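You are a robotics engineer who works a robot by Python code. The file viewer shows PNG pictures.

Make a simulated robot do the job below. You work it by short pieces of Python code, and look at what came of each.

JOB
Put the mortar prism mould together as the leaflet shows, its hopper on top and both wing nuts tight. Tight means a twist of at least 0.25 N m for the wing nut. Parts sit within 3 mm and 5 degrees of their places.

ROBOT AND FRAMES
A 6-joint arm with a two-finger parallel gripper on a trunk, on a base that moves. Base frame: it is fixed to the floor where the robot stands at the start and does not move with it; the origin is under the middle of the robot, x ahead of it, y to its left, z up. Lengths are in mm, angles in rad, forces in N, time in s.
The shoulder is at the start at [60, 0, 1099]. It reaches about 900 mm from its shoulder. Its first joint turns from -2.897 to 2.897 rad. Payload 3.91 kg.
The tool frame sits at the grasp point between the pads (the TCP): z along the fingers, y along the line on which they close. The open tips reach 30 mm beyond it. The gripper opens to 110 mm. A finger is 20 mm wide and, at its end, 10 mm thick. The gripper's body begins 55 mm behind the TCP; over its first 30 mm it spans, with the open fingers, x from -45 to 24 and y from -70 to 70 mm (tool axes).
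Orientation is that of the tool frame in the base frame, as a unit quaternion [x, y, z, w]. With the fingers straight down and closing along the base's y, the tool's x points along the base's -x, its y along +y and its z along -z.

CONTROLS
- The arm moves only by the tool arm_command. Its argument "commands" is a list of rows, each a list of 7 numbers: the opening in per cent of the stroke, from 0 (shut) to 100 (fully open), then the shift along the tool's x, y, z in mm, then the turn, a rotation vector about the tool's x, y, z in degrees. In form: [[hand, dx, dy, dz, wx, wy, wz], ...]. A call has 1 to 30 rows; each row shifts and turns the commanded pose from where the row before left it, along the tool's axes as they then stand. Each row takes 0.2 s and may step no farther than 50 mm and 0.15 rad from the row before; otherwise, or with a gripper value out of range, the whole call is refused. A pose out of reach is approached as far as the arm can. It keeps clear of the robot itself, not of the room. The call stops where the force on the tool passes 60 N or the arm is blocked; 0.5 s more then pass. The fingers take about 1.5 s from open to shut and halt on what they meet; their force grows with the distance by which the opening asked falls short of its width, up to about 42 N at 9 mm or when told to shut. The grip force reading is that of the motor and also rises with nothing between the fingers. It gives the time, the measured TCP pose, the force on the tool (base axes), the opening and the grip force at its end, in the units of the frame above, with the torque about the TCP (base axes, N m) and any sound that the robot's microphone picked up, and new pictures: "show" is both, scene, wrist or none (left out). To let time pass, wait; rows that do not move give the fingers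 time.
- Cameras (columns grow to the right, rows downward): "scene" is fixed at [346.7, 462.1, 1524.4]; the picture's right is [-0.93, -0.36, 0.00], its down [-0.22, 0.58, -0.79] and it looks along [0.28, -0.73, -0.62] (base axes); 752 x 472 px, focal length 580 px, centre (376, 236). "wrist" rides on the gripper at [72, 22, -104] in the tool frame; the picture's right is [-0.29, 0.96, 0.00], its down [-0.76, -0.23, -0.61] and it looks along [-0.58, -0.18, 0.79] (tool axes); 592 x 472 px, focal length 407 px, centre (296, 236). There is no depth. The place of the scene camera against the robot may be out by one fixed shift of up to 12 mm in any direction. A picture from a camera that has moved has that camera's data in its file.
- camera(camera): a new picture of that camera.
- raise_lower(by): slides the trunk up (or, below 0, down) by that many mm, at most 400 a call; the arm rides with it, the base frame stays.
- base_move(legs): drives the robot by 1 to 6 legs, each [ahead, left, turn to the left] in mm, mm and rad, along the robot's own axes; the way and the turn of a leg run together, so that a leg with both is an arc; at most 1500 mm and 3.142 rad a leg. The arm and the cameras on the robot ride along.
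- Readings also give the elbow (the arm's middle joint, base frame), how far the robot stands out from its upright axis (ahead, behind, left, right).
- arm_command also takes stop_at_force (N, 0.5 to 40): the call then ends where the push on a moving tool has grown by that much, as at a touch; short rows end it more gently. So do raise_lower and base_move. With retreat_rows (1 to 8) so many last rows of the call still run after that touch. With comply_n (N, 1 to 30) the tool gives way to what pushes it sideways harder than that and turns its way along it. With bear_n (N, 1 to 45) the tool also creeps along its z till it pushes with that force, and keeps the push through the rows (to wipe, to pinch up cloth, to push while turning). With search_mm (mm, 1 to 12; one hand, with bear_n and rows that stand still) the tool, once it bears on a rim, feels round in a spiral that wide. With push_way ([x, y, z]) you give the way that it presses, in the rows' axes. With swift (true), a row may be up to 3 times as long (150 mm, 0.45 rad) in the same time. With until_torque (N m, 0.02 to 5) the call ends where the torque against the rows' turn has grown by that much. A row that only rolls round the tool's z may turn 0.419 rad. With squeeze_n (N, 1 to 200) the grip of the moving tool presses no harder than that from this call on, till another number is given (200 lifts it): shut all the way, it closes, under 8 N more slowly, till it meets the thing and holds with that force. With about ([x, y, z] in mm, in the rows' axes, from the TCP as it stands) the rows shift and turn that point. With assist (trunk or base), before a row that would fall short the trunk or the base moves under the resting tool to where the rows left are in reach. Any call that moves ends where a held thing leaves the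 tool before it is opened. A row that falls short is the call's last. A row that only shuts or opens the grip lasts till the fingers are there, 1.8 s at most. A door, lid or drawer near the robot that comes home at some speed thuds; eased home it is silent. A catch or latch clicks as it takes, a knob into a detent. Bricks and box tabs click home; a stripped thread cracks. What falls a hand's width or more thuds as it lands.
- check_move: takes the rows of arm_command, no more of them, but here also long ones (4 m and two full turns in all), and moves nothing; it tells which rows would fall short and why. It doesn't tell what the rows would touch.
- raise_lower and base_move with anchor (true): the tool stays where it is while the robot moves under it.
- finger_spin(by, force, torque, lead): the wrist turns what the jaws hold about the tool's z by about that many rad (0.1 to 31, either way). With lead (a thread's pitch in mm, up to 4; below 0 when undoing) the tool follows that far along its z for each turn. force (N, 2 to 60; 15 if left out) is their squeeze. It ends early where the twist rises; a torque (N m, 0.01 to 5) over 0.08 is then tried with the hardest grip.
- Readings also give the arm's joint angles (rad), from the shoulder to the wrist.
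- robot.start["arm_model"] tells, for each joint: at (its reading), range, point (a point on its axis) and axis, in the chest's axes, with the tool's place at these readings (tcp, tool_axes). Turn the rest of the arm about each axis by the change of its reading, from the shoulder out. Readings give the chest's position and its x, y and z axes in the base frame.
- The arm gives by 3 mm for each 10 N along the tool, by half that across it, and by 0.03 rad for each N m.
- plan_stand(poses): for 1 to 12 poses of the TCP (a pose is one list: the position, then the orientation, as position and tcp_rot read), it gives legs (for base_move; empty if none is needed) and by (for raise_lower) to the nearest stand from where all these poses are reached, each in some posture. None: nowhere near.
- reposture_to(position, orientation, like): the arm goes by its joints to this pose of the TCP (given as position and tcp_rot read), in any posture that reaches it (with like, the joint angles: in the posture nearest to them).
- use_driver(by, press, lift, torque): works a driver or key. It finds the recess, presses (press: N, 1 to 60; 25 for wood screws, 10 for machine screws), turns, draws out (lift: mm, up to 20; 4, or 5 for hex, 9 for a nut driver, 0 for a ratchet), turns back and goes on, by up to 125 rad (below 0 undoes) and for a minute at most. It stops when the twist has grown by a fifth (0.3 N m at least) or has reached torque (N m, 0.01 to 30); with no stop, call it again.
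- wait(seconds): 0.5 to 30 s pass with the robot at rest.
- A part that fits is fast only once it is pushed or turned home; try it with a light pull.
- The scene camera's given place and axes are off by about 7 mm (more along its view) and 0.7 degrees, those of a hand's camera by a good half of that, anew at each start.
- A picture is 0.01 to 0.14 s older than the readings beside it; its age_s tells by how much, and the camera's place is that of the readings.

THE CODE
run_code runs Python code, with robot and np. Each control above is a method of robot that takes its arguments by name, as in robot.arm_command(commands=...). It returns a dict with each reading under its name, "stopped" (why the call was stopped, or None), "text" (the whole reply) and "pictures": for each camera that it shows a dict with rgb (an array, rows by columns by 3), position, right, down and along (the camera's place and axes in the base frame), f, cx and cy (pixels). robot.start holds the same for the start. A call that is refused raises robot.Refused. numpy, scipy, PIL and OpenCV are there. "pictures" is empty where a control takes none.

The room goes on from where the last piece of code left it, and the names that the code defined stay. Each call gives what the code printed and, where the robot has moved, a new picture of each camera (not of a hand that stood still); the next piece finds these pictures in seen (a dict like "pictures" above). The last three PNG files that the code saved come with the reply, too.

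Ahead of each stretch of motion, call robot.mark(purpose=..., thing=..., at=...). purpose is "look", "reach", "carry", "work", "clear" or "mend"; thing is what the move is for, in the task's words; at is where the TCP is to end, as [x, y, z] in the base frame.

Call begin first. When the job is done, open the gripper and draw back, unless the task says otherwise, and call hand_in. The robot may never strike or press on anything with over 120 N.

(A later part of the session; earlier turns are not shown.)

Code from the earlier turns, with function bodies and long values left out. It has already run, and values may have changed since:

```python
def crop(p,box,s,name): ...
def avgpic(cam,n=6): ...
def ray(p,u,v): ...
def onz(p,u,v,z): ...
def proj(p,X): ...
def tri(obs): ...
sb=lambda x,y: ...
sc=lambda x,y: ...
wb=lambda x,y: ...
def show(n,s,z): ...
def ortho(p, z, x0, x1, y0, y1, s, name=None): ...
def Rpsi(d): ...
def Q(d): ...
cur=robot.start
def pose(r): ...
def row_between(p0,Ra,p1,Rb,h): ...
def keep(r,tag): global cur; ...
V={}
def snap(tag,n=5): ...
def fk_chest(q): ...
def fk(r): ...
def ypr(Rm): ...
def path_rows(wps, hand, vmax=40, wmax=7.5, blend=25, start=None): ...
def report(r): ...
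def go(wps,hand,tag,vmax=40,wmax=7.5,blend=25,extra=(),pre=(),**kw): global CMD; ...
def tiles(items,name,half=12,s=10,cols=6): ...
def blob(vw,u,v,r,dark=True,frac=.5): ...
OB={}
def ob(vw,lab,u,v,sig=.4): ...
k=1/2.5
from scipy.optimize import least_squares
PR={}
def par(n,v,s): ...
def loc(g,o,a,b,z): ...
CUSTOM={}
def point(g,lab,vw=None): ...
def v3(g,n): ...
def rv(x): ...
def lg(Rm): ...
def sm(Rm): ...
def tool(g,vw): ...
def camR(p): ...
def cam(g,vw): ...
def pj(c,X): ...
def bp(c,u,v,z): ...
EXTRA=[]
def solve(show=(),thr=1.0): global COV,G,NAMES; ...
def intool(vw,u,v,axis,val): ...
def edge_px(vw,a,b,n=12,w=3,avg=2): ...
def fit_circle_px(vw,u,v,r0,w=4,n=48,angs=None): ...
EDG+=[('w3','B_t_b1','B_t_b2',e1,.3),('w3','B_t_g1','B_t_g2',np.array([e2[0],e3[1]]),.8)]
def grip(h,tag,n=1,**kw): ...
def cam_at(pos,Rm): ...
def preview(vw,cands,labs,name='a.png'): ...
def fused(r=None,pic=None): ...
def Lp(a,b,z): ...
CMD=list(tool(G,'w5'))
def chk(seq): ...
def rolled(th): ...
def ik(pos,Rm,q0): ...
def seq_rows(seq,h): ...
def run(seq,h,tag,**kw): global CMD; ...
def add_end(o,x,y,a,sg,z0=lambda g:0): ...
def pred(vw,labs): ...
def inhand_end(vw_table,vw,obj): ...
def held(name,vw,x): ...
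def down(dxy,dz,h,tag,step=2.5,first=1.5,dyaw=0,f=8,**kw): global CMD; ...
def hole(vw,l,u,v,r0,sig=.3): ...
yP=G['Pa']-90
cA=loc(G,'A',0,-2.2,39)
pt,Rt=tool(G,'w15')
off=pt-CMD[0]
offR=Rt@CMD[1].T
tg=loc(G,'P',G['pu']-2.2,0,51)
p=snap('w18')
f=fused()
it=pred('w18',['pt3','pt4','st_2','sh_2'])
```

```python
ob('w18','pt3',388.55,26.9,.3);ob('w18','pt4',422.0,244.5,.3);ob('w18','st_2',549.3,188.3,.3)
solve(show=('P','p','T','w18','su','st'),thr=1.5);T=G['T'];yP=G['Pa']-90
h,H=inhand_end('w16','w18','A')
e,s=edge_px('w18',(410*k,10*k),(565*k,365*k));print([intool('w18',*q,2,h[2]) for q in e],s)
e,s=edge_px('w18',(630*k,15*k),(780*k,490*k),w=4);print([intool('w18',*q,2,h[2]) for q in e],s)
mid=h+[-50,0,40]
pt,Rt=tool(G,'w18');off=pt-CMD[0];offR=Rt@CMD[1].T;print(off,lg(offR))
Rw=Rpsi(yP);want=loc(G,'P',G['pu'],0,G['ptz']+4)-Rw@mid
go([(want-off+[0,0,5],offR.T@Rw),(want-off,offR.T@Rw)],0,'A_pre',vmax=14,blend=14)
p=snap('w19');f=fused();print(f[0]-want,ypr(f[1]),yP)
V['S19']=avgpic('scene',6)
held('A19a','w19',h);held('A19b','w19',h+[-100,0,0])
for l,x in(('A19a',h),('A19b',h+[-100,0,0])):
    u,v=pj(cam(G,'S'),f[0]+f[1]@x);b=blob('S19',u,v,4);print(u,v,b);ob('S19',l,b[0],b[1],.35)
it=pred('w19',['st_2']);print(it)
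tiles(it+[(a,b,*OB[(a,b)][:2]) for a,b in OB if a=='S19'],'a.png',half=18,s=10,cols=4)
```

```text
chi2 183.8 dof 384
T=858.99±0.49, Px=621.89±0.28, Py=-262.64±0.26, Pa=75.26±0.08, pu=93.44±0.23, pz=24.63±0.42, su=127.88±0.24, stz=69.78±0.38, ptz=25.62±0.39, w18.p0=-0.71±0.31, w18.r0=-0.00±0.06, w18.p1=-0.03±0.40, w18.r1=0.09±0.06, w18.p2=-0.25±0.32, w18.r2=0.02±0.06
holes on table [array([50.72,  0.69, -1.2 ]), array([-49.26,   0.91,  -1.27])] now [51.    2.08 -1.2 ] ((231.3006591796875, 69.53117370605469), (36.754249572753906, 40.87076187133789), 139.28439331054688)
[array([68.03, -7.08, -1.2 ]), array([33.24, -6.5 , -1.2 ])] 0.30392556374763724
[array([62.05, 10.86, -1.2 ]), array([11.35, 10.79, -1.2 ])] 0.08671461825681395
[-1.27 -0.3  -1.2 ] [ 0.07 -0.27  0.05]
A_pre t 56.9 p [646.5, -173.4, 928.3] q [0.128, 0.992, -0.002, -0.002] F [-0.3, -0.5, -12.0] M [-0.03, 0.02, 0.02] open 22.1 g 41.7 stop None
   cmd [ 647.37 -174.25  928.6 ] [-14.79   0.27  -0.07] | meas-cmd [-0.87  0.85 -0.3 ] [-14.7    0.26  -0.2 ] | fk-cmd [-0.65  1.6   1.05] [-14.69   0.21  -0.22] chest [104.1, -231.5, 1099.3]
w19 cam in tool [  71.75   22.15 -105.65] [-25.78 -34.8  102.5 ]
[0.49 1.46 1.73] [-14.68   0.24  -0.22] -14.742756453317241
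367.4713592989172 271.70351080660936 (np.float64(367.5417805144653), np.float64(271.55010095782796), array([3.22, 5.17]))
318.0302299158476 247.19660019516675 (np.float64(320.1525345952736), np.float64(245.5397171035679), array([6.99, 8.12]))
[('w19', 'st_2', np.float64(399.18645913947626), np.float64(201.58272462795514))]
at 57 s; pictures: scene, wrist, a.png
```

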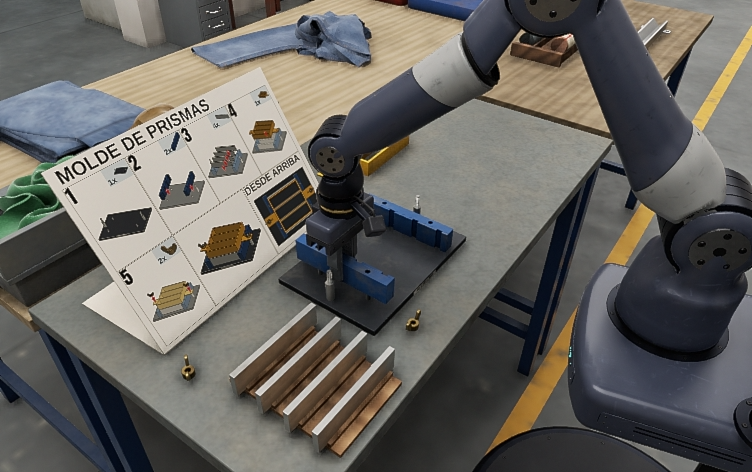

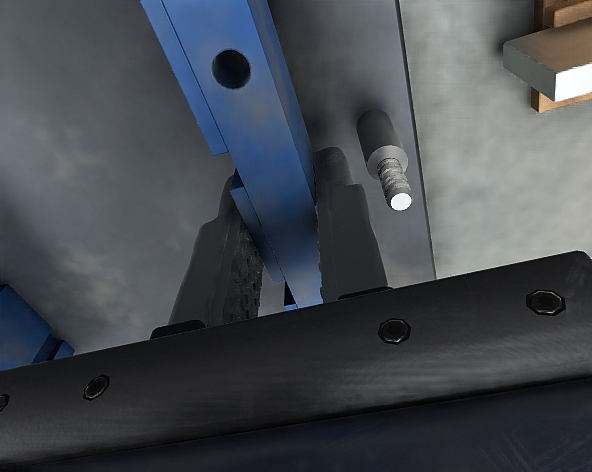

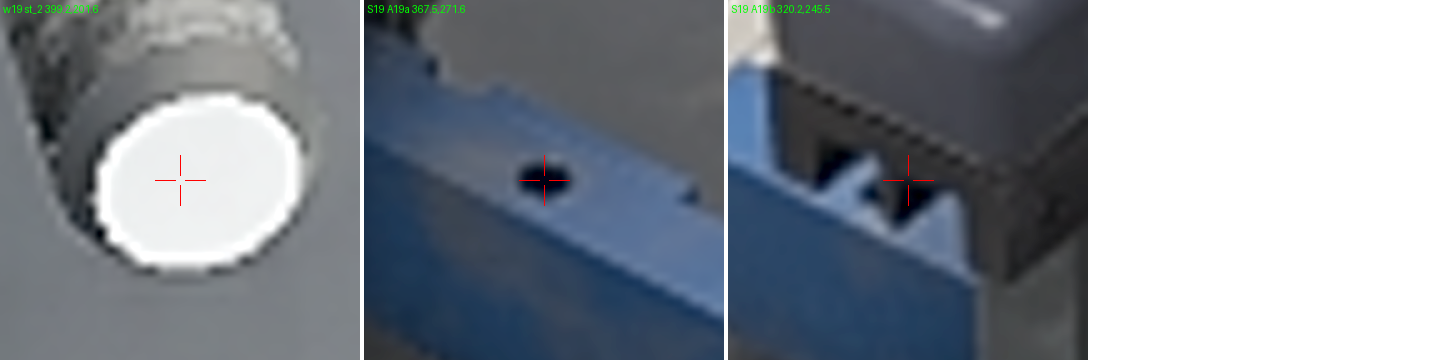

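```python
del OB[('S19','A19b')]
ob('w19','st_2',401.1,201.7,.3)
solve(show=('w19',),thr=1.5)
pt,Rt=tool(G,'w19');err=loc(G,'P',G['pu'],0,G['bz'])-(pt+Rt@mid);print(err,ypr(Rt),G['Pa']-90)
if np.abs(err[:2]).max()<2:
    down(err[:2],-err[2]+3,0,'A_in',f=16)
    f=fused();print((f[0]+f[1]@mid)-loc(G,'P',G['pu'],0,0))
```

```text
chi2 188.3 dof 400
w19.p0=-0.02±0.32, w19.r0=-0.02±0.06, w19.p1=0.07±0.31, w19.r1=-0.01±0.06, w19.p2=0.74±0.39, w19.r2=0.02±0.06
[ -0.09  -0.86 -19.16] [-14.68   0.25  -0.22] -14.752783525061375
A_in t 59.1 p [646.1, -175.8, 908.4] q [0.128, 0.992, -0.001, -0.001] F [0.2, -1.0, -4.0] M [0.02, 0.01, -0.01] open 22.1 g 41.8 stop None
   cmd [ 647.28 -175.1   906.45] [-14.79   0.27  -0.07] | meas-cmd [-1.18 -0.7   1.95] [-14.7    0.13  -0.1 ] | fk-cmd [-1.24  1.02  3.48] [-14.61   0.13  -0.15] chest [103.7, -231.6, 1099.5]
   at [ 646.08 -175.11  908.84] [-14.66   0.16  -0.08] z-T 49.892735456911964
[-0.25 -0.83 11.1 ]
at 59 s; pictures: scene, wrist
```

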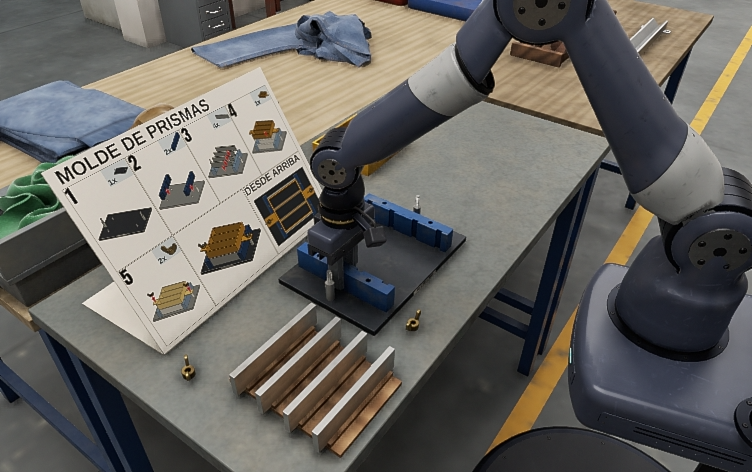

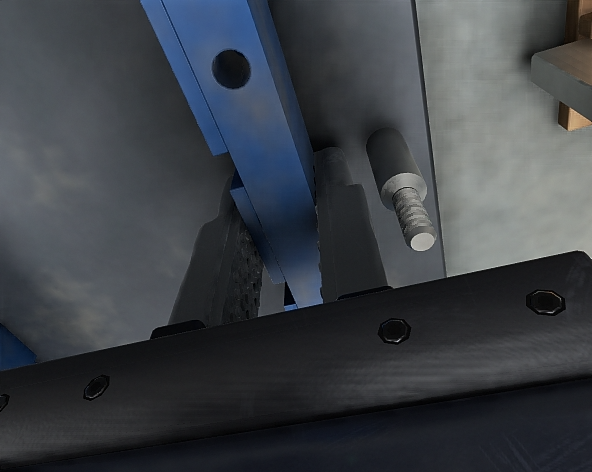

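```python
par('dl',83.8,1);par('dt',5,.15);par('dz',44,3)
def add_div(o,x,y,a,z):
    par(o+'x',x,10);par(o+'y',y,10);par(o+'a',a,3)
    for e,n in((-1,'1'),(1,'2')):
        for s_,f_ in((1,'n'),(-1,'f')):
            for tb in 'tb': CUSTOM[f'{o}_{tb}{f_}{n}']=(lambda e,s_,tb:lambda g,vw:loc(g,o,e*g['dl'],s_*g['dt'],z(g)-(40 if tb=='b' else 0)))(e,s_,tb)
def auto_edge(vw,la,lb,f0=.1,f1=.9,w=2,sig=.3,n=12,avg=2,add=True):
    c=cam(G,vw) if (vw[0]=='S' or vw+'.p0' in G) else cam_at(*fused(V[vw]['r'],V[vw]))
    A,B=point(G,la,vw),point(G,lb,vw);a,b=pj(c,A+(B-A)*f0),pj(c,A+(B-A)*f1)
    e,s=edge_px(vw,a,b,w=w,n=n,avg=avg)
    if add:
        EDG[:]=[x for x in EDG if x[:3]!=(vw,la,lb)];EDG.append((vw,la,lb,e,sig))
    return np.round(np.linalg.norm(e-[a,b],axis=1),1),round(s,2)
for i,(a,b) in enumerate([((360,481),(768,120)),((491,572),(892,189)),((628,667),(1021,262)),((775,767),(1160,338))]):
    A=bp(cam(G,'S'),*sc(*a)[1:],T+44);B=bp(cam(G,'S'),*sc(*b)[1:],T+44);m=(A+B)/2;an=np.degrees(np.arctan2(*(A-B)[1::-1]));print(m,np.linalg.norm(A-B),an)
    add_div(f'K{i}',m[0],m[1],an,lambda g:g['dz'])
G.update({n:PR[n][0] for n in PR})
add_end('E',*loc(G,'P',G['pu'],0,0)[:2],yP,-1,lambda g:g['bz'])
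EXTRA.append(lambda g:np.r_[(point(g,'E_h1')-point(g,'pt3'))[:2],(point(g,'E_h2')-point(g,'pt4'))[:2]]/.45)
G.update({n:PR[n][0] for n in PR})
robot.mark(purpose='clear',thing='second end plate',at=list(map(float,CMD[0]+[0,0,60])))
grip(27,'A_open')
cK=loc(G,'K0',0,0,52)
robot.mark(purpose='reach',thing='first divider',at=list(map(float,cK)))
go([(CMD[0]+[0,0,80],CMD[1]),(loc(G,'K0',-14,0,112),G['K0a'])],27,'K0_high',vmax=28,blend=18)
p=snap('w20');crop(p,(0,0,592,400),2.5,'a.png');f=fused();print(f[0]-CMD[0],ypr(f[1]))
V['S20']=avgpic('scene',6);crop(V['w19'],(490,10,592,120),9,'b.png')
```

```text
[678.84  -7.11 902.99] 167.07539768258422 75.44861479942792
[631.99   5.19 902.99] 167.31031871651132 75.6673079459562
[585.63  17.53 902.99] 167.13112959897927 75.7285572607308
[538.79  29.38 902.99] 167.33465031650212 75.66729397910836
A_open t 60.5 p [648.0, -175.5, 909.1] q [0.128, 0.992, -0.002, -0.001] F [-0.6, 0.2, 0.3] M [0.0, 0.0, -0.01] open 30.0 g 0.1 stop None
   cmd [ 647.28 -175.1   906.45] [-14.79   0.27  -0.07] | meas-cmd [ 0.72 -0.4   2.65] [-14.7    0.14  -0.21] | fk-cmd [-0.45  1.95  4.46] [-14.69   0.12  -0.2 ] chest [103.6, -231.6, 1099.5]
K0_high t 64.4 p [675.7, -20.8, 969.3] q [-0.612, 0.791, -0.003, -0.004] F [-0.1, 0.3, -1.5] M [0.01, 0.04, 0.0] open 30.0 g 0.0 stop None
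   cmd [675.32 -20.66 970.95] [75.45  0.   -0.  ] | meas-cmd [ 0.38 -0.14 -1.65] [75.46  0.15 -0.55] | fk-cmd [-0.7   0.07 -0.38] [75.39  0.15 -0.51] chest [103.6, -231.2, 1099.3]
w20 cam in tool [  72.44   22.72 -104.48] [-26.   -34.86 102.61]
[-0.27 -0.23 -1.3 ] [75.42  0.16 -0.47]
at 64 s; pictures: scene, wrist, a.png, b.png
```

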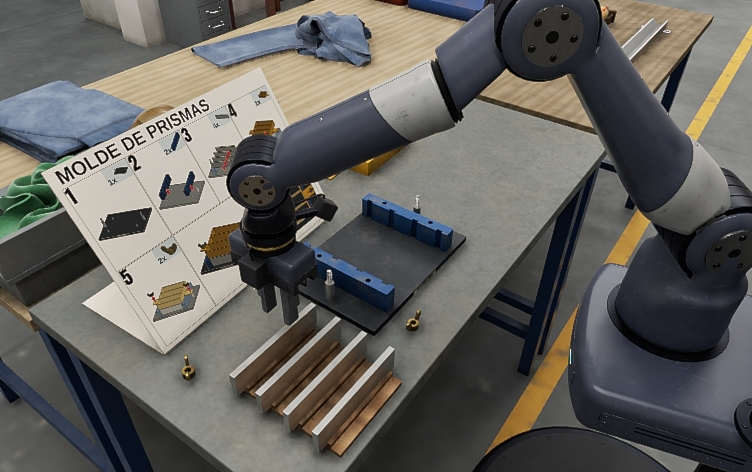

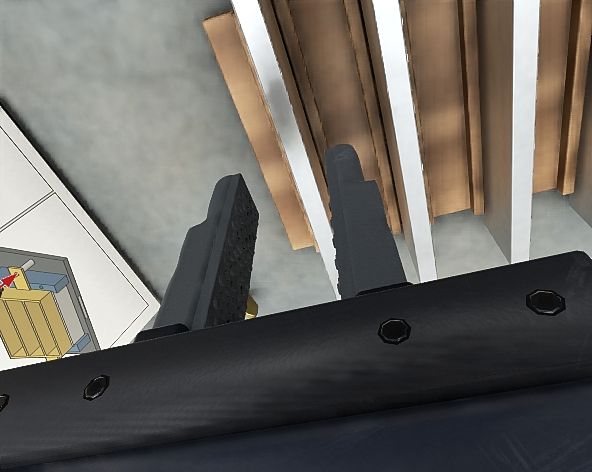

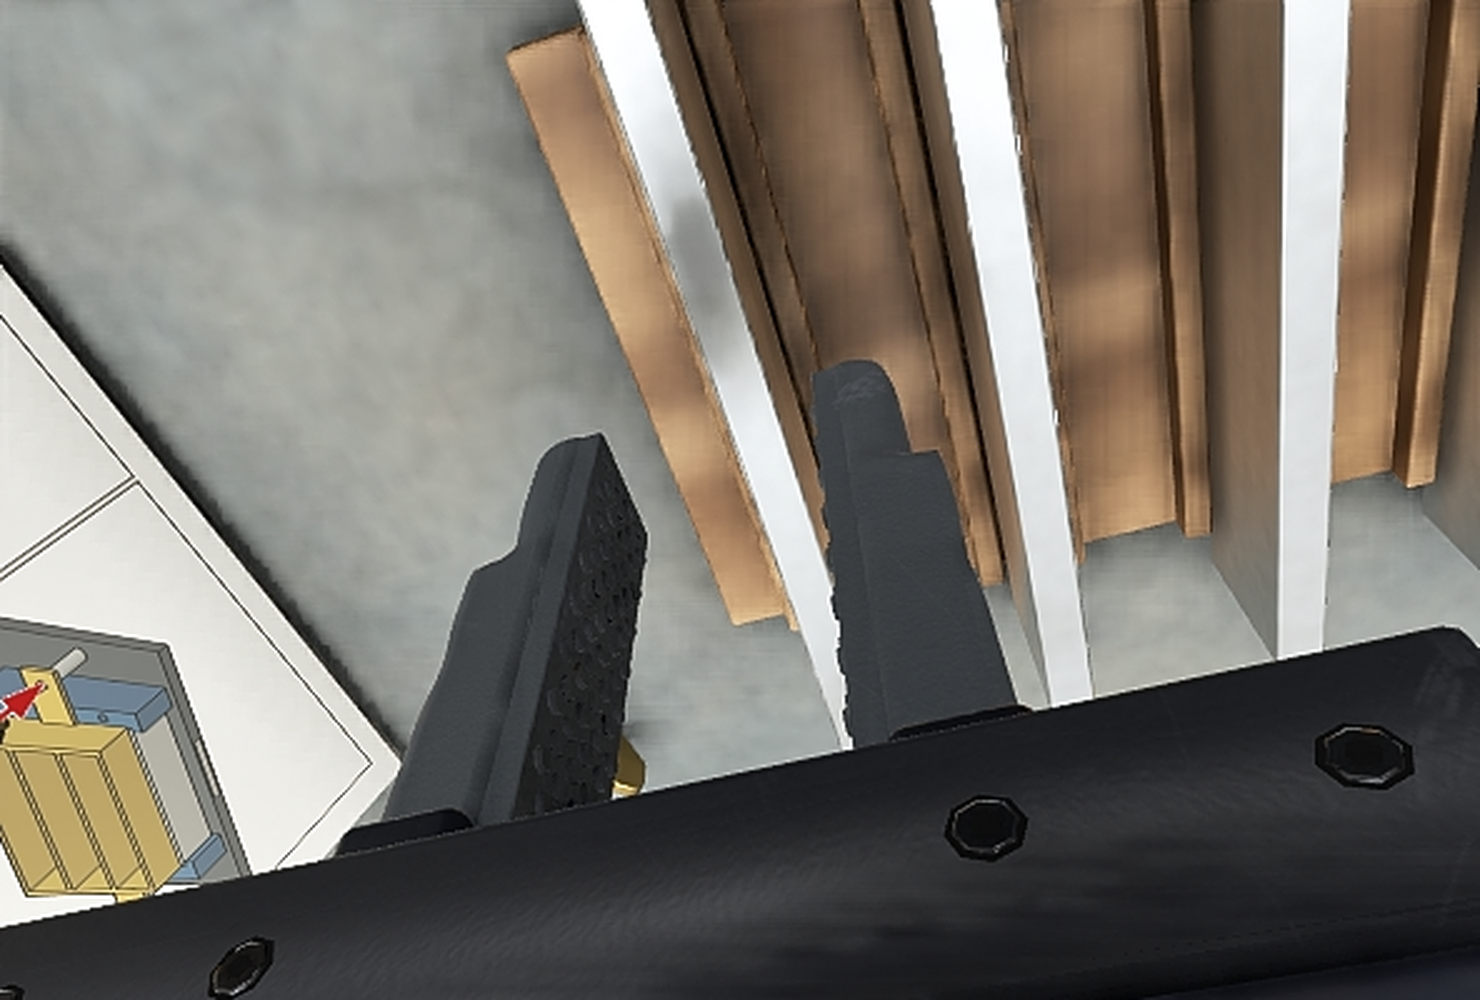

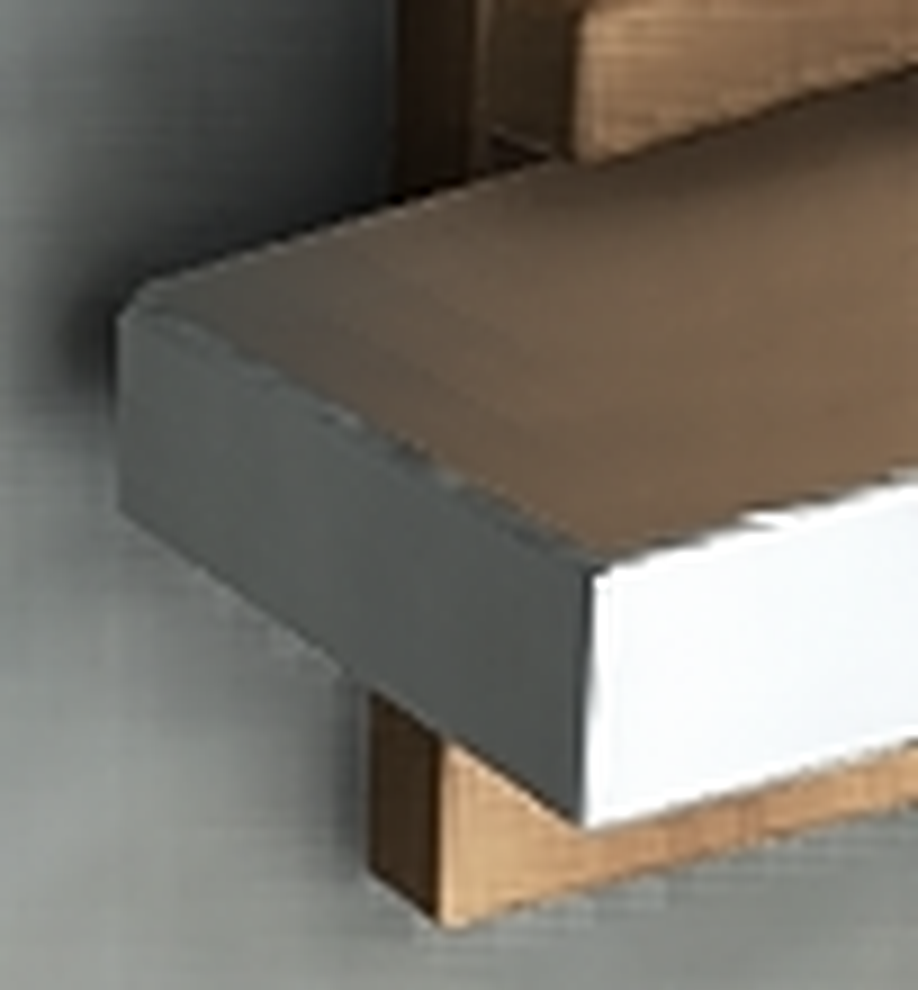

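```python
def free(name,X,s=(5,5,3)):
    for i in range(3): par(f'{name}.{i}',X[i],s[i])
    CUSTOM[name]=lambda g,vw:v3(g,name+'.');G.update({n:PR[n][0] for n in PR})
PR['dt'][:]=[4.7,4.7,.3]
ob('w19','K0_tn1',490+594/9,10+572/9,.6);ob('w19','K0_tf1',490+583/9,10+828/9,.6)
free('rk1',bp(cam(G,'w19'),490+442/9,10+930/9,T+6));ob('w19','rk1',490+442/9,10+930/9,.6);ob('w20','rk1',506*k,53*k,.6)
for i in range(4):
    o=f'K{i}'
    print(o,auto_edge('S',o+'_tn1',o+'_tn2',w=1.5),auto_edge('S',o+'_tf1',o+'_tf2',w=1.5),auto_edge('S',o+'_tn1',o+'_tf1',.35,.65,w=1.8,avg=0,sig=.45),auto_edge('S',o+'_tn2',o+'_tf2',.35,.65,w=1.8,avg=0,sig=.45))
for o,f1 in(('K0',.72),('K1',.9),('K2',.9)):
    print(o,auto_edge('w20',o+'_tn1',o+'_tn2',.15,f1,w=4,sig=.6),auto_edge('w20',o+'_tf1',o+'_tf2',.15,f1,w=4,sig=.6))
for l in('E_h1','E_h2'):
    u,v=pj(cam(G,'S'),point(G,l));b=blob('S20',u,v,4);print(u,v,b);ob('S20',l,b[0],b[1],.3)
solve(show=('K','d','E','D','w20','rk','pu'),thr=1.5)
tiles(pred('S',[f'K{i}_t{f_}{n}' for i in range(4) for n in'12' for f_ in'nf'])+pred('S20',['E_h1','E_h2']),'a.png',half=10,s=12)
```

```text
K0 (array([0., 0.]), 0.07) (array([0.2, 0.2]), 0.04) (array([0.4, 0.5]), 0.03) (array([0.5, 0.5]), 0.1)
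K1 (array([0. , 0.2]), 0.05) (array([0.3, 0.6]), 0.06) (array([0.4, 0.6]), 0.06) (array([0.3, 0.4]), 0.06)
K2 (array([0.2, 0.2]), 0.07) (array([0. , 0.4]), 0.03) (array([0.7, 0.7]), 0.06) (array([0.2, 0.2]), 0.1)
K3 (array([0.1, 0.2]), 0.05) (array([0.1, 0.4]), 0.09) (array([0.1, 0.3]), 0.05) (array([0.3, 0.5]), 0.08)
K0 (array([1.1, 1.3]), 0.1) (array([1.3, 2. ]), 0.7)
K1 (array([3.4, 1.6]), 0.1) (array([4.3, 2.3]), 0.12)
K2 (array([3.9, 3.8]), 0.13) (array([3.9, 3.9]), 0.02)
367.97843387180166 280.41907811708336 (np.float64(368.1740691410973), np.float64(280.48317181845965), array([3.22, 5.09]))
319.23390359143076 255.6623554941058 (np.float64(319.3603113010275), np.float64(255.73439565883535), array([3.  , 4.72]))
chi2 221.3 dof 472
  res w5 L2 [-0.31 -1.5 ]
pu=93.55±0.18, Dx=598.40±0.30, Dy=-353.15±0.28, Da=-14.79±0.17, dl=83.96±0.26, dt=4.59±0.06, dz=47.19±0.52, K0x=677.95±0.41, K0y=-3.88±0.47, K0a=75.55±0.14, K1x=631.32±0.38, K1y=7.75±0.60, K1a=75.44±0.13, K2x=585.27±0.41, K2y=19.81±0.60, K2a=75.84±0.13, K3x=538.54±0.47, K3y=32.07±0.62, K3a=75.46±0.21, Ex=645.92±0.36, Ey=-171.99±0.40, Ea=-14.75±0.30, rk1.0=686.33±0.70, rk1.1=-79.12±0.39, rk1.2=867.97±1.37, w20.p0=-1.19±0.34, w20.r0=0.08±0.06, w20.p1=-0.07±0.36, w20.r1=0.02±0.06, w20.p2=0.63±0.41, w20.r2=-0.07±0.06
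at 64 s; pictures: a.png
```

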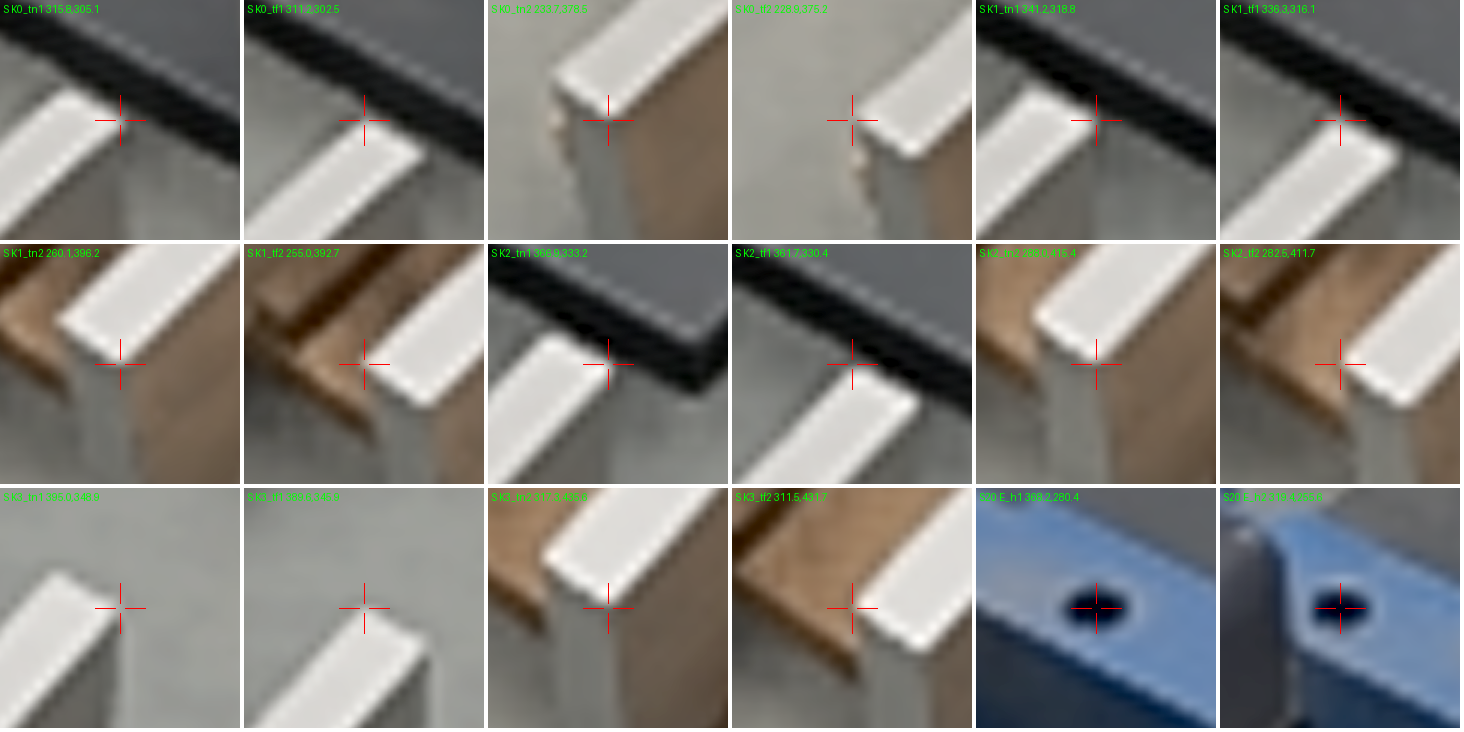

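```python
for o,f1 in(('K0',.72),('K1',.9),('K2',.9)):
    print(o,auto_edge('w20',o+'_tn1',o+'_tn2',.2,f1,w=2.5,sig=.6),auto_edge('w20',o+'_tf1',o+'_tf2',.2,f1,w=2.5,sig=.6))
PR['dz'][1:]=[48,.5];PR['bz'][1:]=[12,.2];PR['dl'][1:]=[83.7,.2];PR['gp'][1:]=[50,.1]
free('rk2',bp(cam(G,'w20'),735*k,626*k,T+8));ob('w20','rk2',735*k,626*k,.6);EXTRA.append(lambda g:np.array([g['rk1.2']-g['T']-8,g['rk2.2']-g['T']-8])/.4)
solve(show=('K','d','T'),thr=1.6);T=G['T']
cK=loc(G,'K0',0,0,55);pt,Rt=tool(G,'w20');off=pt-CMD[0];offR=Rt@CMD[1].T;print(off,lg(offR))
robot.mark(purpose='reach',thing='first divider',at=list(map(float,cK)))
go([(cK-off*.7+[0,0,25],rv(-.7*lg(offR))@Rpsi(G['K0a'])),(cK-off*.7,rv(-.7*lg(offR))@Rpsi(G['K0a']))],22,'K0_down',vmax=20)
p=snap('w21');f=fused();print(f[1].T@(cK-f[0]),ypr(f[1]));crop(p,(0,0,592,400),2.5,'a.png')
```

```text
K0 (array([0.1, 0.4]), 0.15) (array([1.3, 0.4]), 0.12)
K1 (array([0.4, 0.1]), 0.08) (array([0.7, 0.3]), 0.09)
K2 (array([2.4, 0. ]), 0.16) (array([3. , 0.3]), 0.1)
chi2 215.8 dof 476
  res w5 L2 [-0.36 -1.75]
T=858.85±0.44, dl=83.78±0.16, dt=4.51±0.06, dz=47.71±0.35, K0x=677.77±0.38, K0y=-4.34±0.38, K0a=75.40±0.15, K1x=631.42±0.37, K1y=7.47±0.55, K1a=75.46±0.13, K2x=585.07±0.40, K2y=19.63±0.55, K2a=75.46±0.13, K3x=538.60±0.47, K3y=31.85±0.57, K3a=75.41±0.21
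[-0.64 -0.11 -1.02] [-0.47  0.16 -0.03]
K0_down t 65.9 p [676.8, -3.3, 914.0] q [-0.612, 0.791, 0.0, 0.001] F [0.8, -0.6, -0.1] M [-0.01, -0.01, 0.02] open 24.0 g 0.1 stop None
   cmd [678.22  -4.26 914.57] [75.42 -0.11  0.33] | meas-cmd [-1.42  0.96 -0.57] [75.46 -0.09  0.07] | fk-cmd [-2.1   0.19 -0.71] [75.44 -0.09  0.09] chest [102.7, -232.0, 1098.4]
w21 cam in tool [  74.05   21.12 -103.84] [-25.74 -34.79 102.65]
[-0.35 -1.02 -0.07] [75.42 -0.09  0.07]
at 66 s; pictures: scene, wrist, a.png
```

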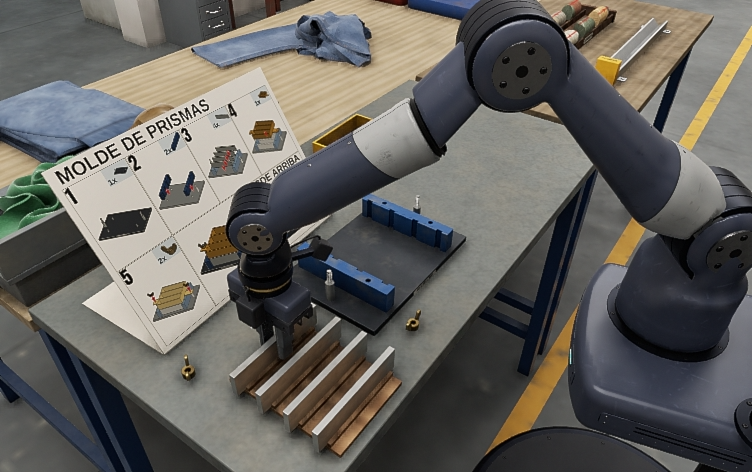

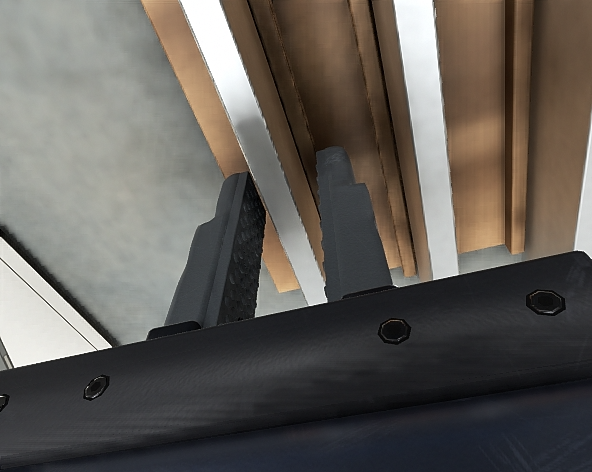

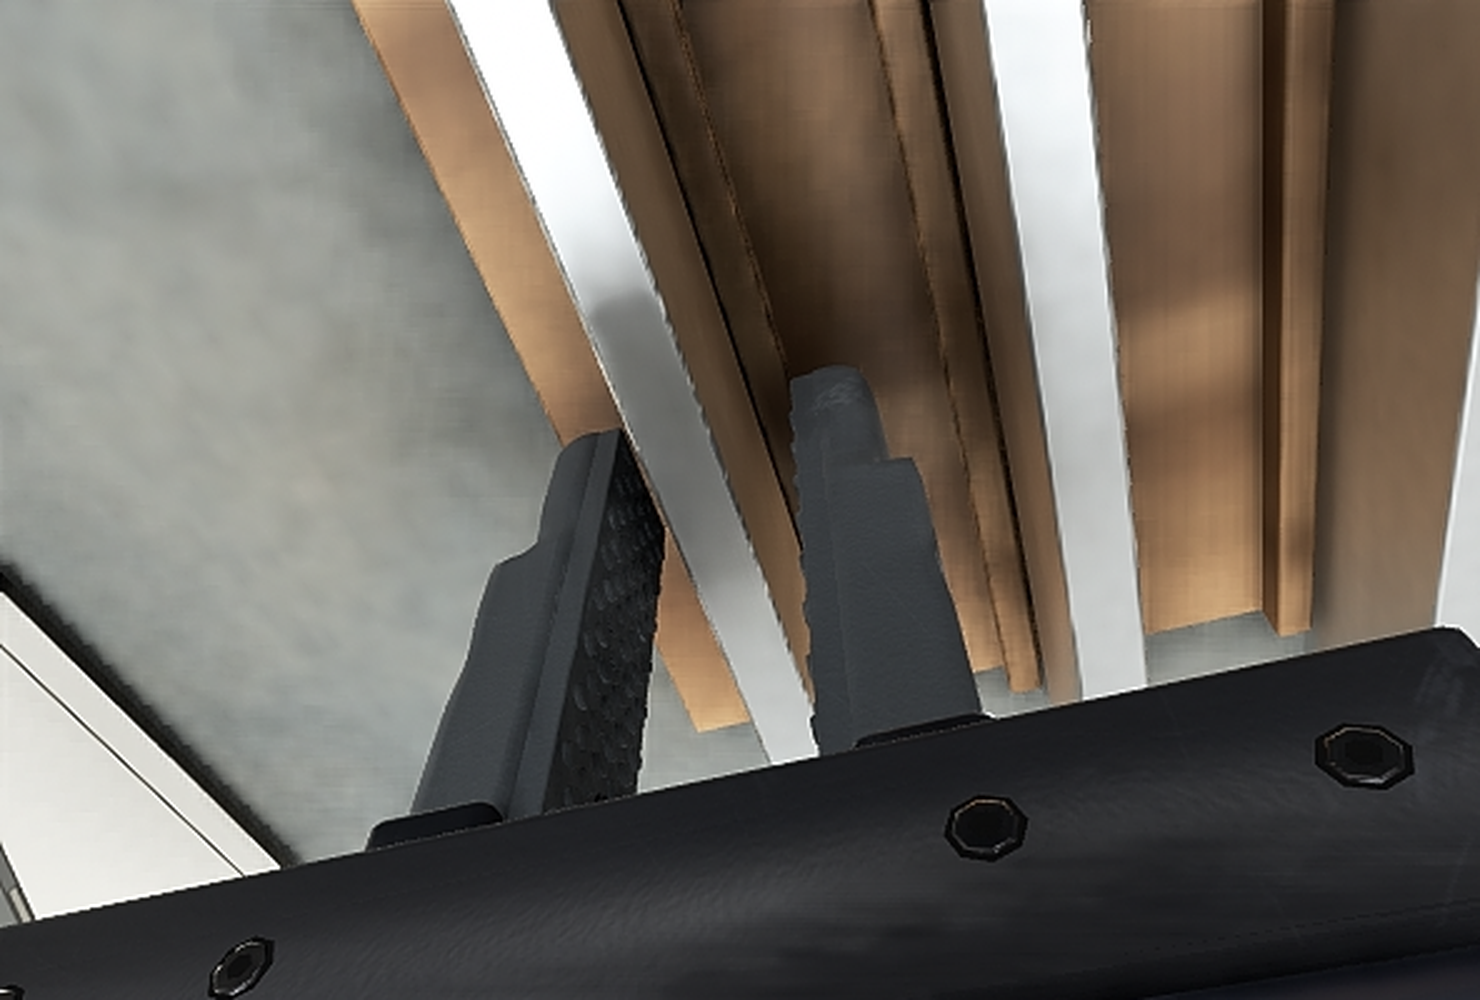

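```python
ob('w21','rk2',699*k,734*k,.6)
for o,f1 in(('K0',.7),('K1',.72)):
    print(o,auto_edge('w21',o+'_tn1',o+'_tn2',.22,f1,w=4,sig=.6),auto_edge('w21',o+'_tf1',o+'_tf2',.22,f1,w=4,sig=.6))
solve(show=('w21.p',),thr=1.8)
pt,Rt=tool(G,'w21');hK=Rt.T@(loc(G,'K0',0,0,G['dz']-40)-pt);print('in hand',hK);hK[1]=0
uP=np.array([np.cos(np.radians(G['Pa'])),np.sin(np.radians(G['Pa'])),0]);bP=np.array([-uP[1],uP[0],0])
def slot(j):
    a=[75,25,-25,-75][j];d=loc(G,'D',a,9,G['bz']);e=loc(G,'E',a,-9,G['bz']);return (d+e)/2,np.degrees(np.arctan2(*(e-d)[1::-1])),np.linalg.norm(e-d)
print([slot(j) for j in range(4)])
def div_pose(j,du,z,tilt):
    c,a,_=slot(j);Rm=rv(-bP*tilt)@Rpsi(a);return c+uP*du+[0,0,z]-Rm@hK,Rm
want,Rw=div_pose(0,1.5,40+4.4+4,3);print('ends',want+Rw@(hK+[84,0,0])-[0,0,T],want+Rw@(hK-[84,0,0])-[0,0,T])
robot.mark(purpose='carry',thing='first divider',at=list(map(float,div_pose(0,0,0,0)[0])))
Z=[0,0,0,0,0,0,0]
go([(CMD[0]+[0,0,76],CMD[1]),(want+uP*35+[0,0,16],Rw),(want+[0,0,.7],Rw)],0,'K0_carry',vmax=22,blend=25,pre=[Z,Z])
p=snap('w22');f=fused();print(f[0]-want,lg(f[1]@Rw.T));crop(p,(0,0,592,400),2.5,'a.png')
V['S22']=avgpic('scene',6);crop(V['S22'],(270,170,470,320),7,'b.png')
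```

```text
K0 (array([0.1, 0.8]), 0.44) (array([1.4, 1.5]), 0.47)
K1 (array([0. , 0.9]), 0.11) (array([2. , 1.1]), 0.15)
chi2 235.8 dof 498
w21.p0=-0.03±0.28, w21.p1=-0.91±0.45, w21.p2=-0.30±0.34
in hand [-0.04 -0.78 47.09]
[(array([ 694.65, -281.77,  870.93]), np.float64(75.30547660187977), np.float64(169.17743203879795)), (array([ 646.31, -269.01,  870.93]), np.float64(75.30549404744812), np.float64(169.14215006025552)), (array([ 597.96, -256.26,  870.93]), np.float64(75.30551150029605), np.float64(169.10686808172886)), (array([ 549.61, -243.5 ,  870.93]), np.float64(75.30552896042812), np.float64(169.0715861032178))]
ends [ 673.76 -361.46   56.08] [ 716.31 -199.17   64.87]
K0_carry t 70.5 p [690.8, -283.0, 966.7] q [-0.608, 0.794, 0.015, 0.021] F [-0.7, 0.1, -5.6] M [0.01, 0.03, 0.0] open 9.3 g 42.1 stop None
   cmd [ 694.4  -282.74  967.05] [75.32 -0.76  2.9 ] | meas-cmd [-3.6  -0.26 -0.35] [74.91 -0.86  2.83] | fk-cmd [-2.69  0.05 -0.6 ] [75.06 -0.84  2.74] chest [104.0, -232.2, 1098.7]
w22 cam in tool [  73.71   19.42 -103.37] [-25.7  -34.67 102.42]
[-2.77 -1.16 -0.14] [-0.14 -0.08 -0.32]
at 71 s; pictures: scene, wrist, a.png, b.png
```

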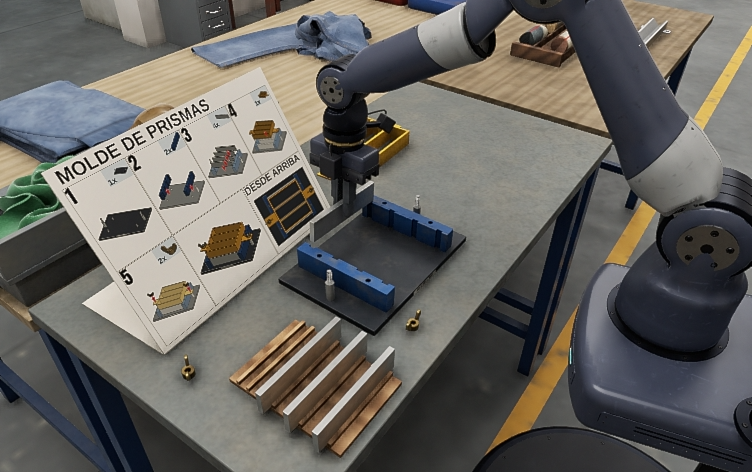

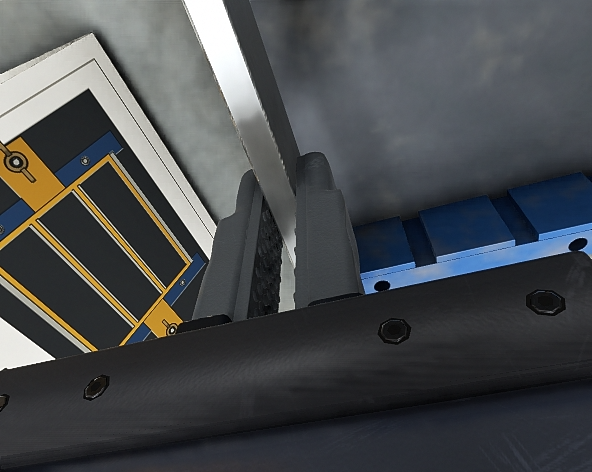

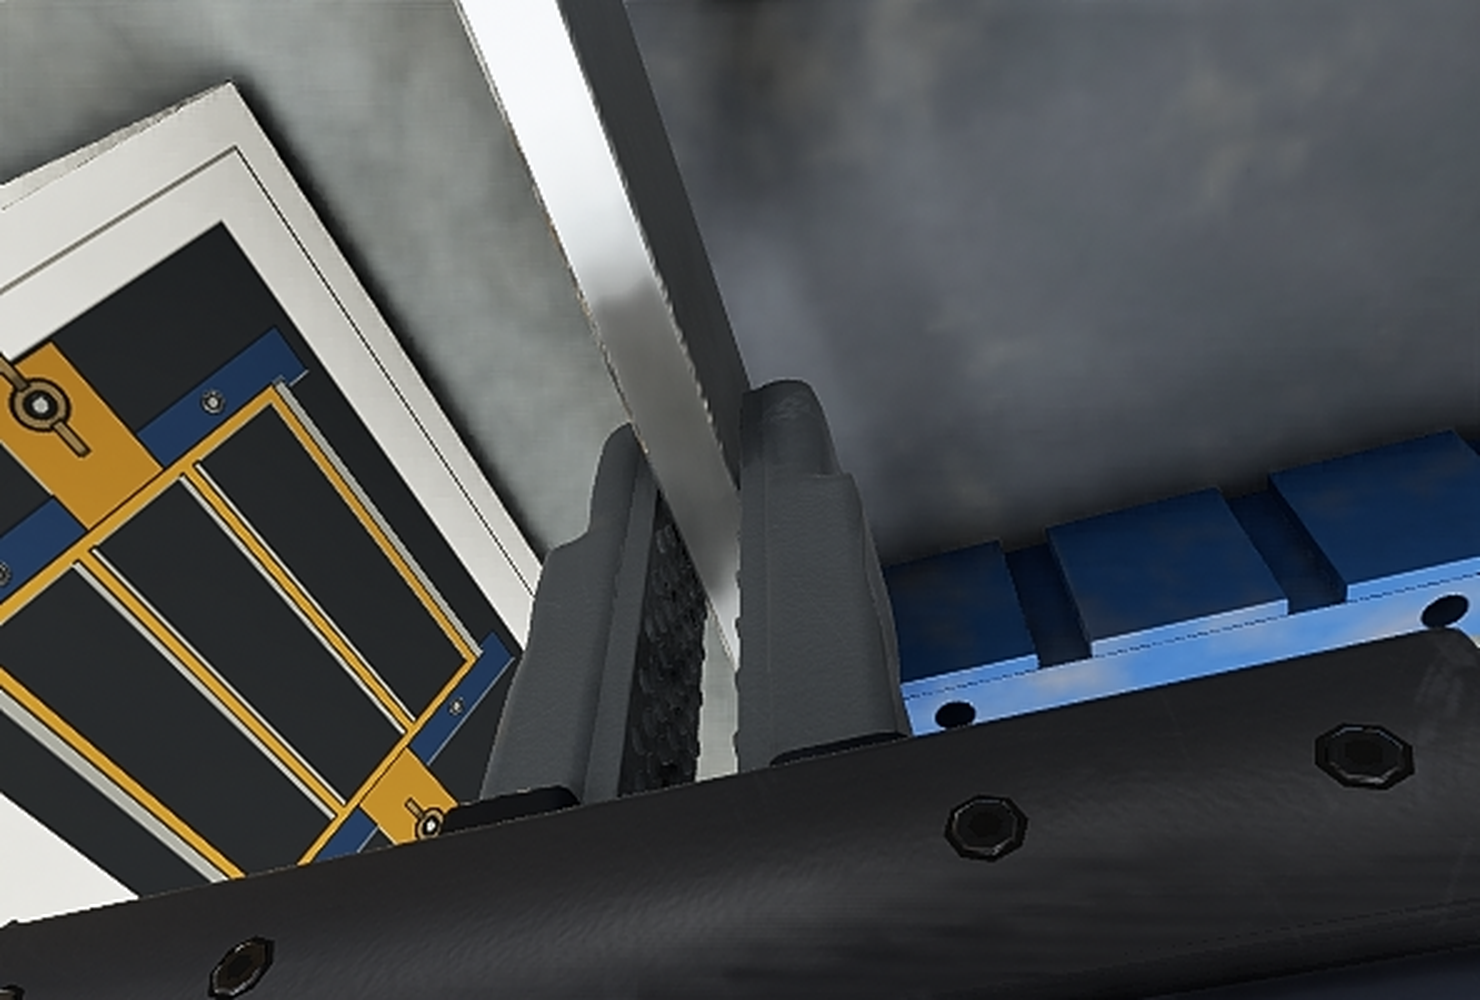

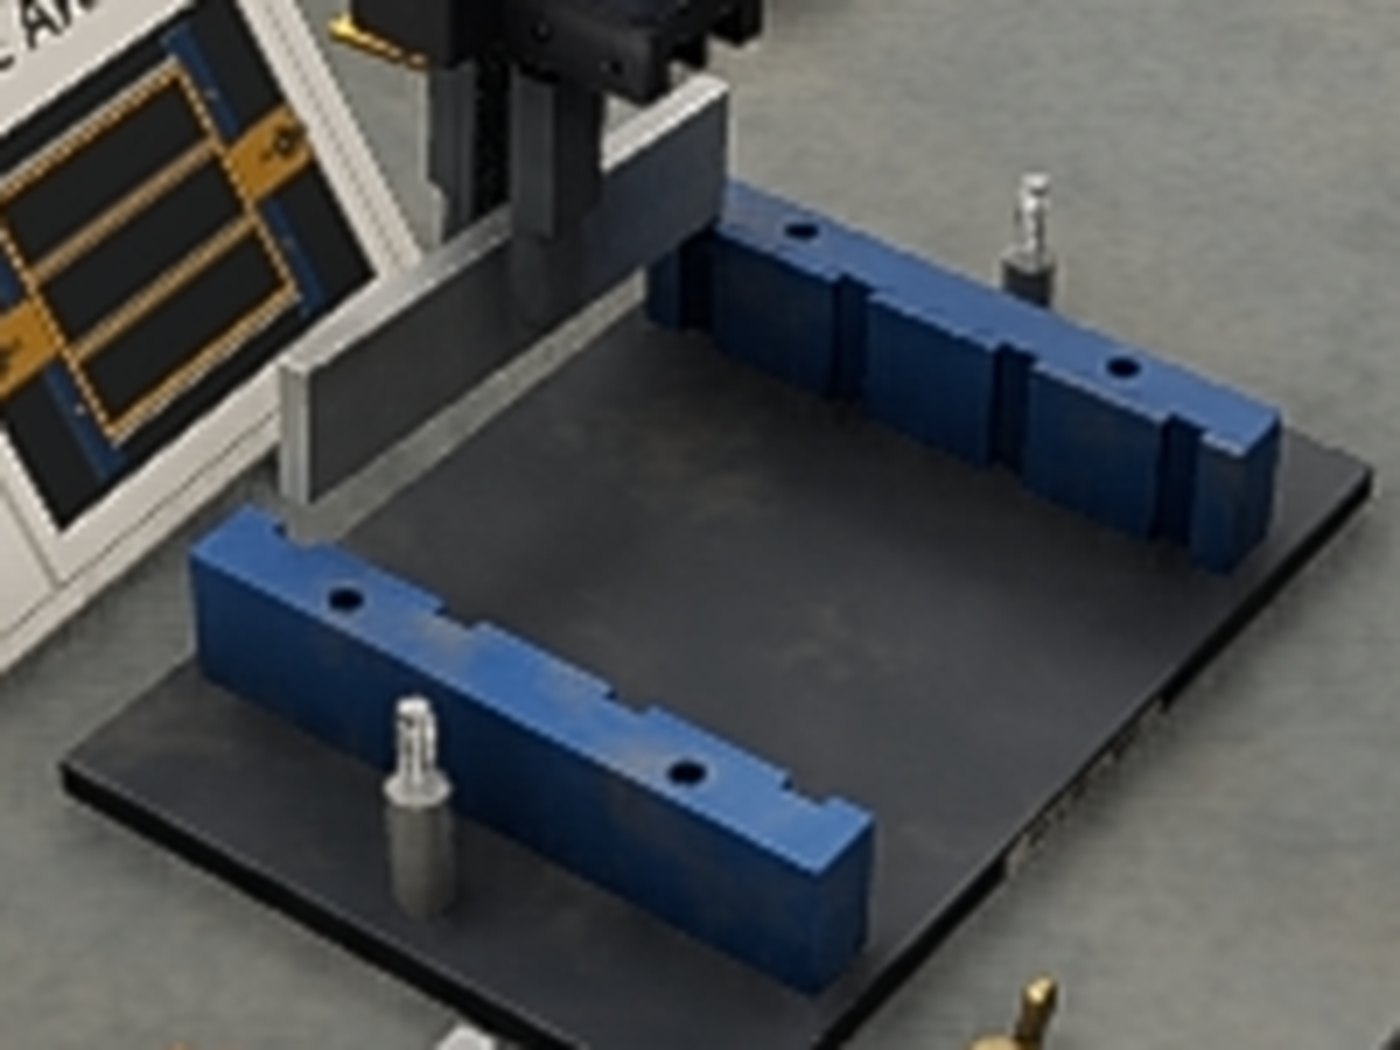

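```python
def locate(vw,obs,verbose=True):
    # tool pose of one view from its readings plus features of the known map
    f=fused(V[vw]['r'],V[vw])
    def res(x):
        c=cam_at(f[0]+x[:3],rv(x[3:])@f[1])
        return np.concatenate([(pj(c,point(G,l))-(u,v))/s for l,u,v,s in obs]+[x[:3]/.45,x[3:]/.06])
    s=least_squares(res,np.zeros(6))
    if verbose: print('locate',s.x,s.fun[:-6])
    return f[0]+s.x[:3],rv(s.x[3:])@f[1]
hole('w22','E_h2',955*k,714*k,7);hole('w22','E_h1',1445*k,611*k,8)
for l,u,v in(('E_h2',955,714),('E_h1',1445,611)):
    b=blob('w22',u*k,v*k,11);print(b)
tiles([(a,b,*OB[(a,b)][:2]) for a,b in OB if a=='w22'],'a.png',half=15,s=12,cols=4)
for (a,b,ax,val) in(((462,12),(625,405),2,hK[2]-40),((560,10),(715,420),2,hK[2]-40),((627,10),(745,375),2,hK[2])):
    e,s=edge_px('w22',np.array(a)*k,np.array(b)*k,w=2.5);print([intool('w22',*q,ax,val) for q in e],s)
f=fused();c=cam(G,'S')
it=[('S22',str(x),*pj(c,f[0]+f[1]@(hK+x))) for x in([83.7,4.5,-40],[83.7,5,0],[-83.7,0,-40],[-83.7,0,0])]
tiles(it,'b.png',half=10,s=18,cols=4)
```

```text
w22 E_h2 [383.11 292.29] [382.7  291.27] [14.86 18.41]
w22 E_h1 [577.25 251.46] [577.13 250.46] [16.59 19.8 ]
(np.float64(383.0925312537998), np.float64(292.0881796639489), array([21.9 , 22.34]))
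(np.float64(577.5737466551923), np.float64(249.20225745592631), array([19.71, 24.56]))
Traceback (most recent call last):
  File "code12", line 2, in intool
    c=cam(G,vw);p,Rm=tool(G,vw);o=Rm.T@(c[0]-p);d=Rm.T@(bp(c,u,v,0)-c[0]);return o+d*(val-o[axis])/d[axis]
  File "code11", line 47, in cam
    p,Rm=tool(g,vw);return p+Rm@(v3(g,'np')+v3(g,'he')),Rm@rv(v3(g,'nr'))@rv(v3(g,'hr')),W0['f']*(1+g['wf']),g['wk'],296,236
         ~~~~^^^^^^
  File "code11", line 40, in tool
    def tool(g,vw): return V[vw]['tcp']+v3(g,vw+'.p'),rv(v3(g,vw+'.r'))@V[vw]['R']
                                        ~~^^^^^^^^^^^
  File "code11", line 36, in v3
    def v3(g,n): return np.array([g[n+'0'],g[n+'1'],g[n+'2']])
                                  ~^^^^^^^
KeyError: 'w22.p0'
at 71 s; pictures: a.png
```

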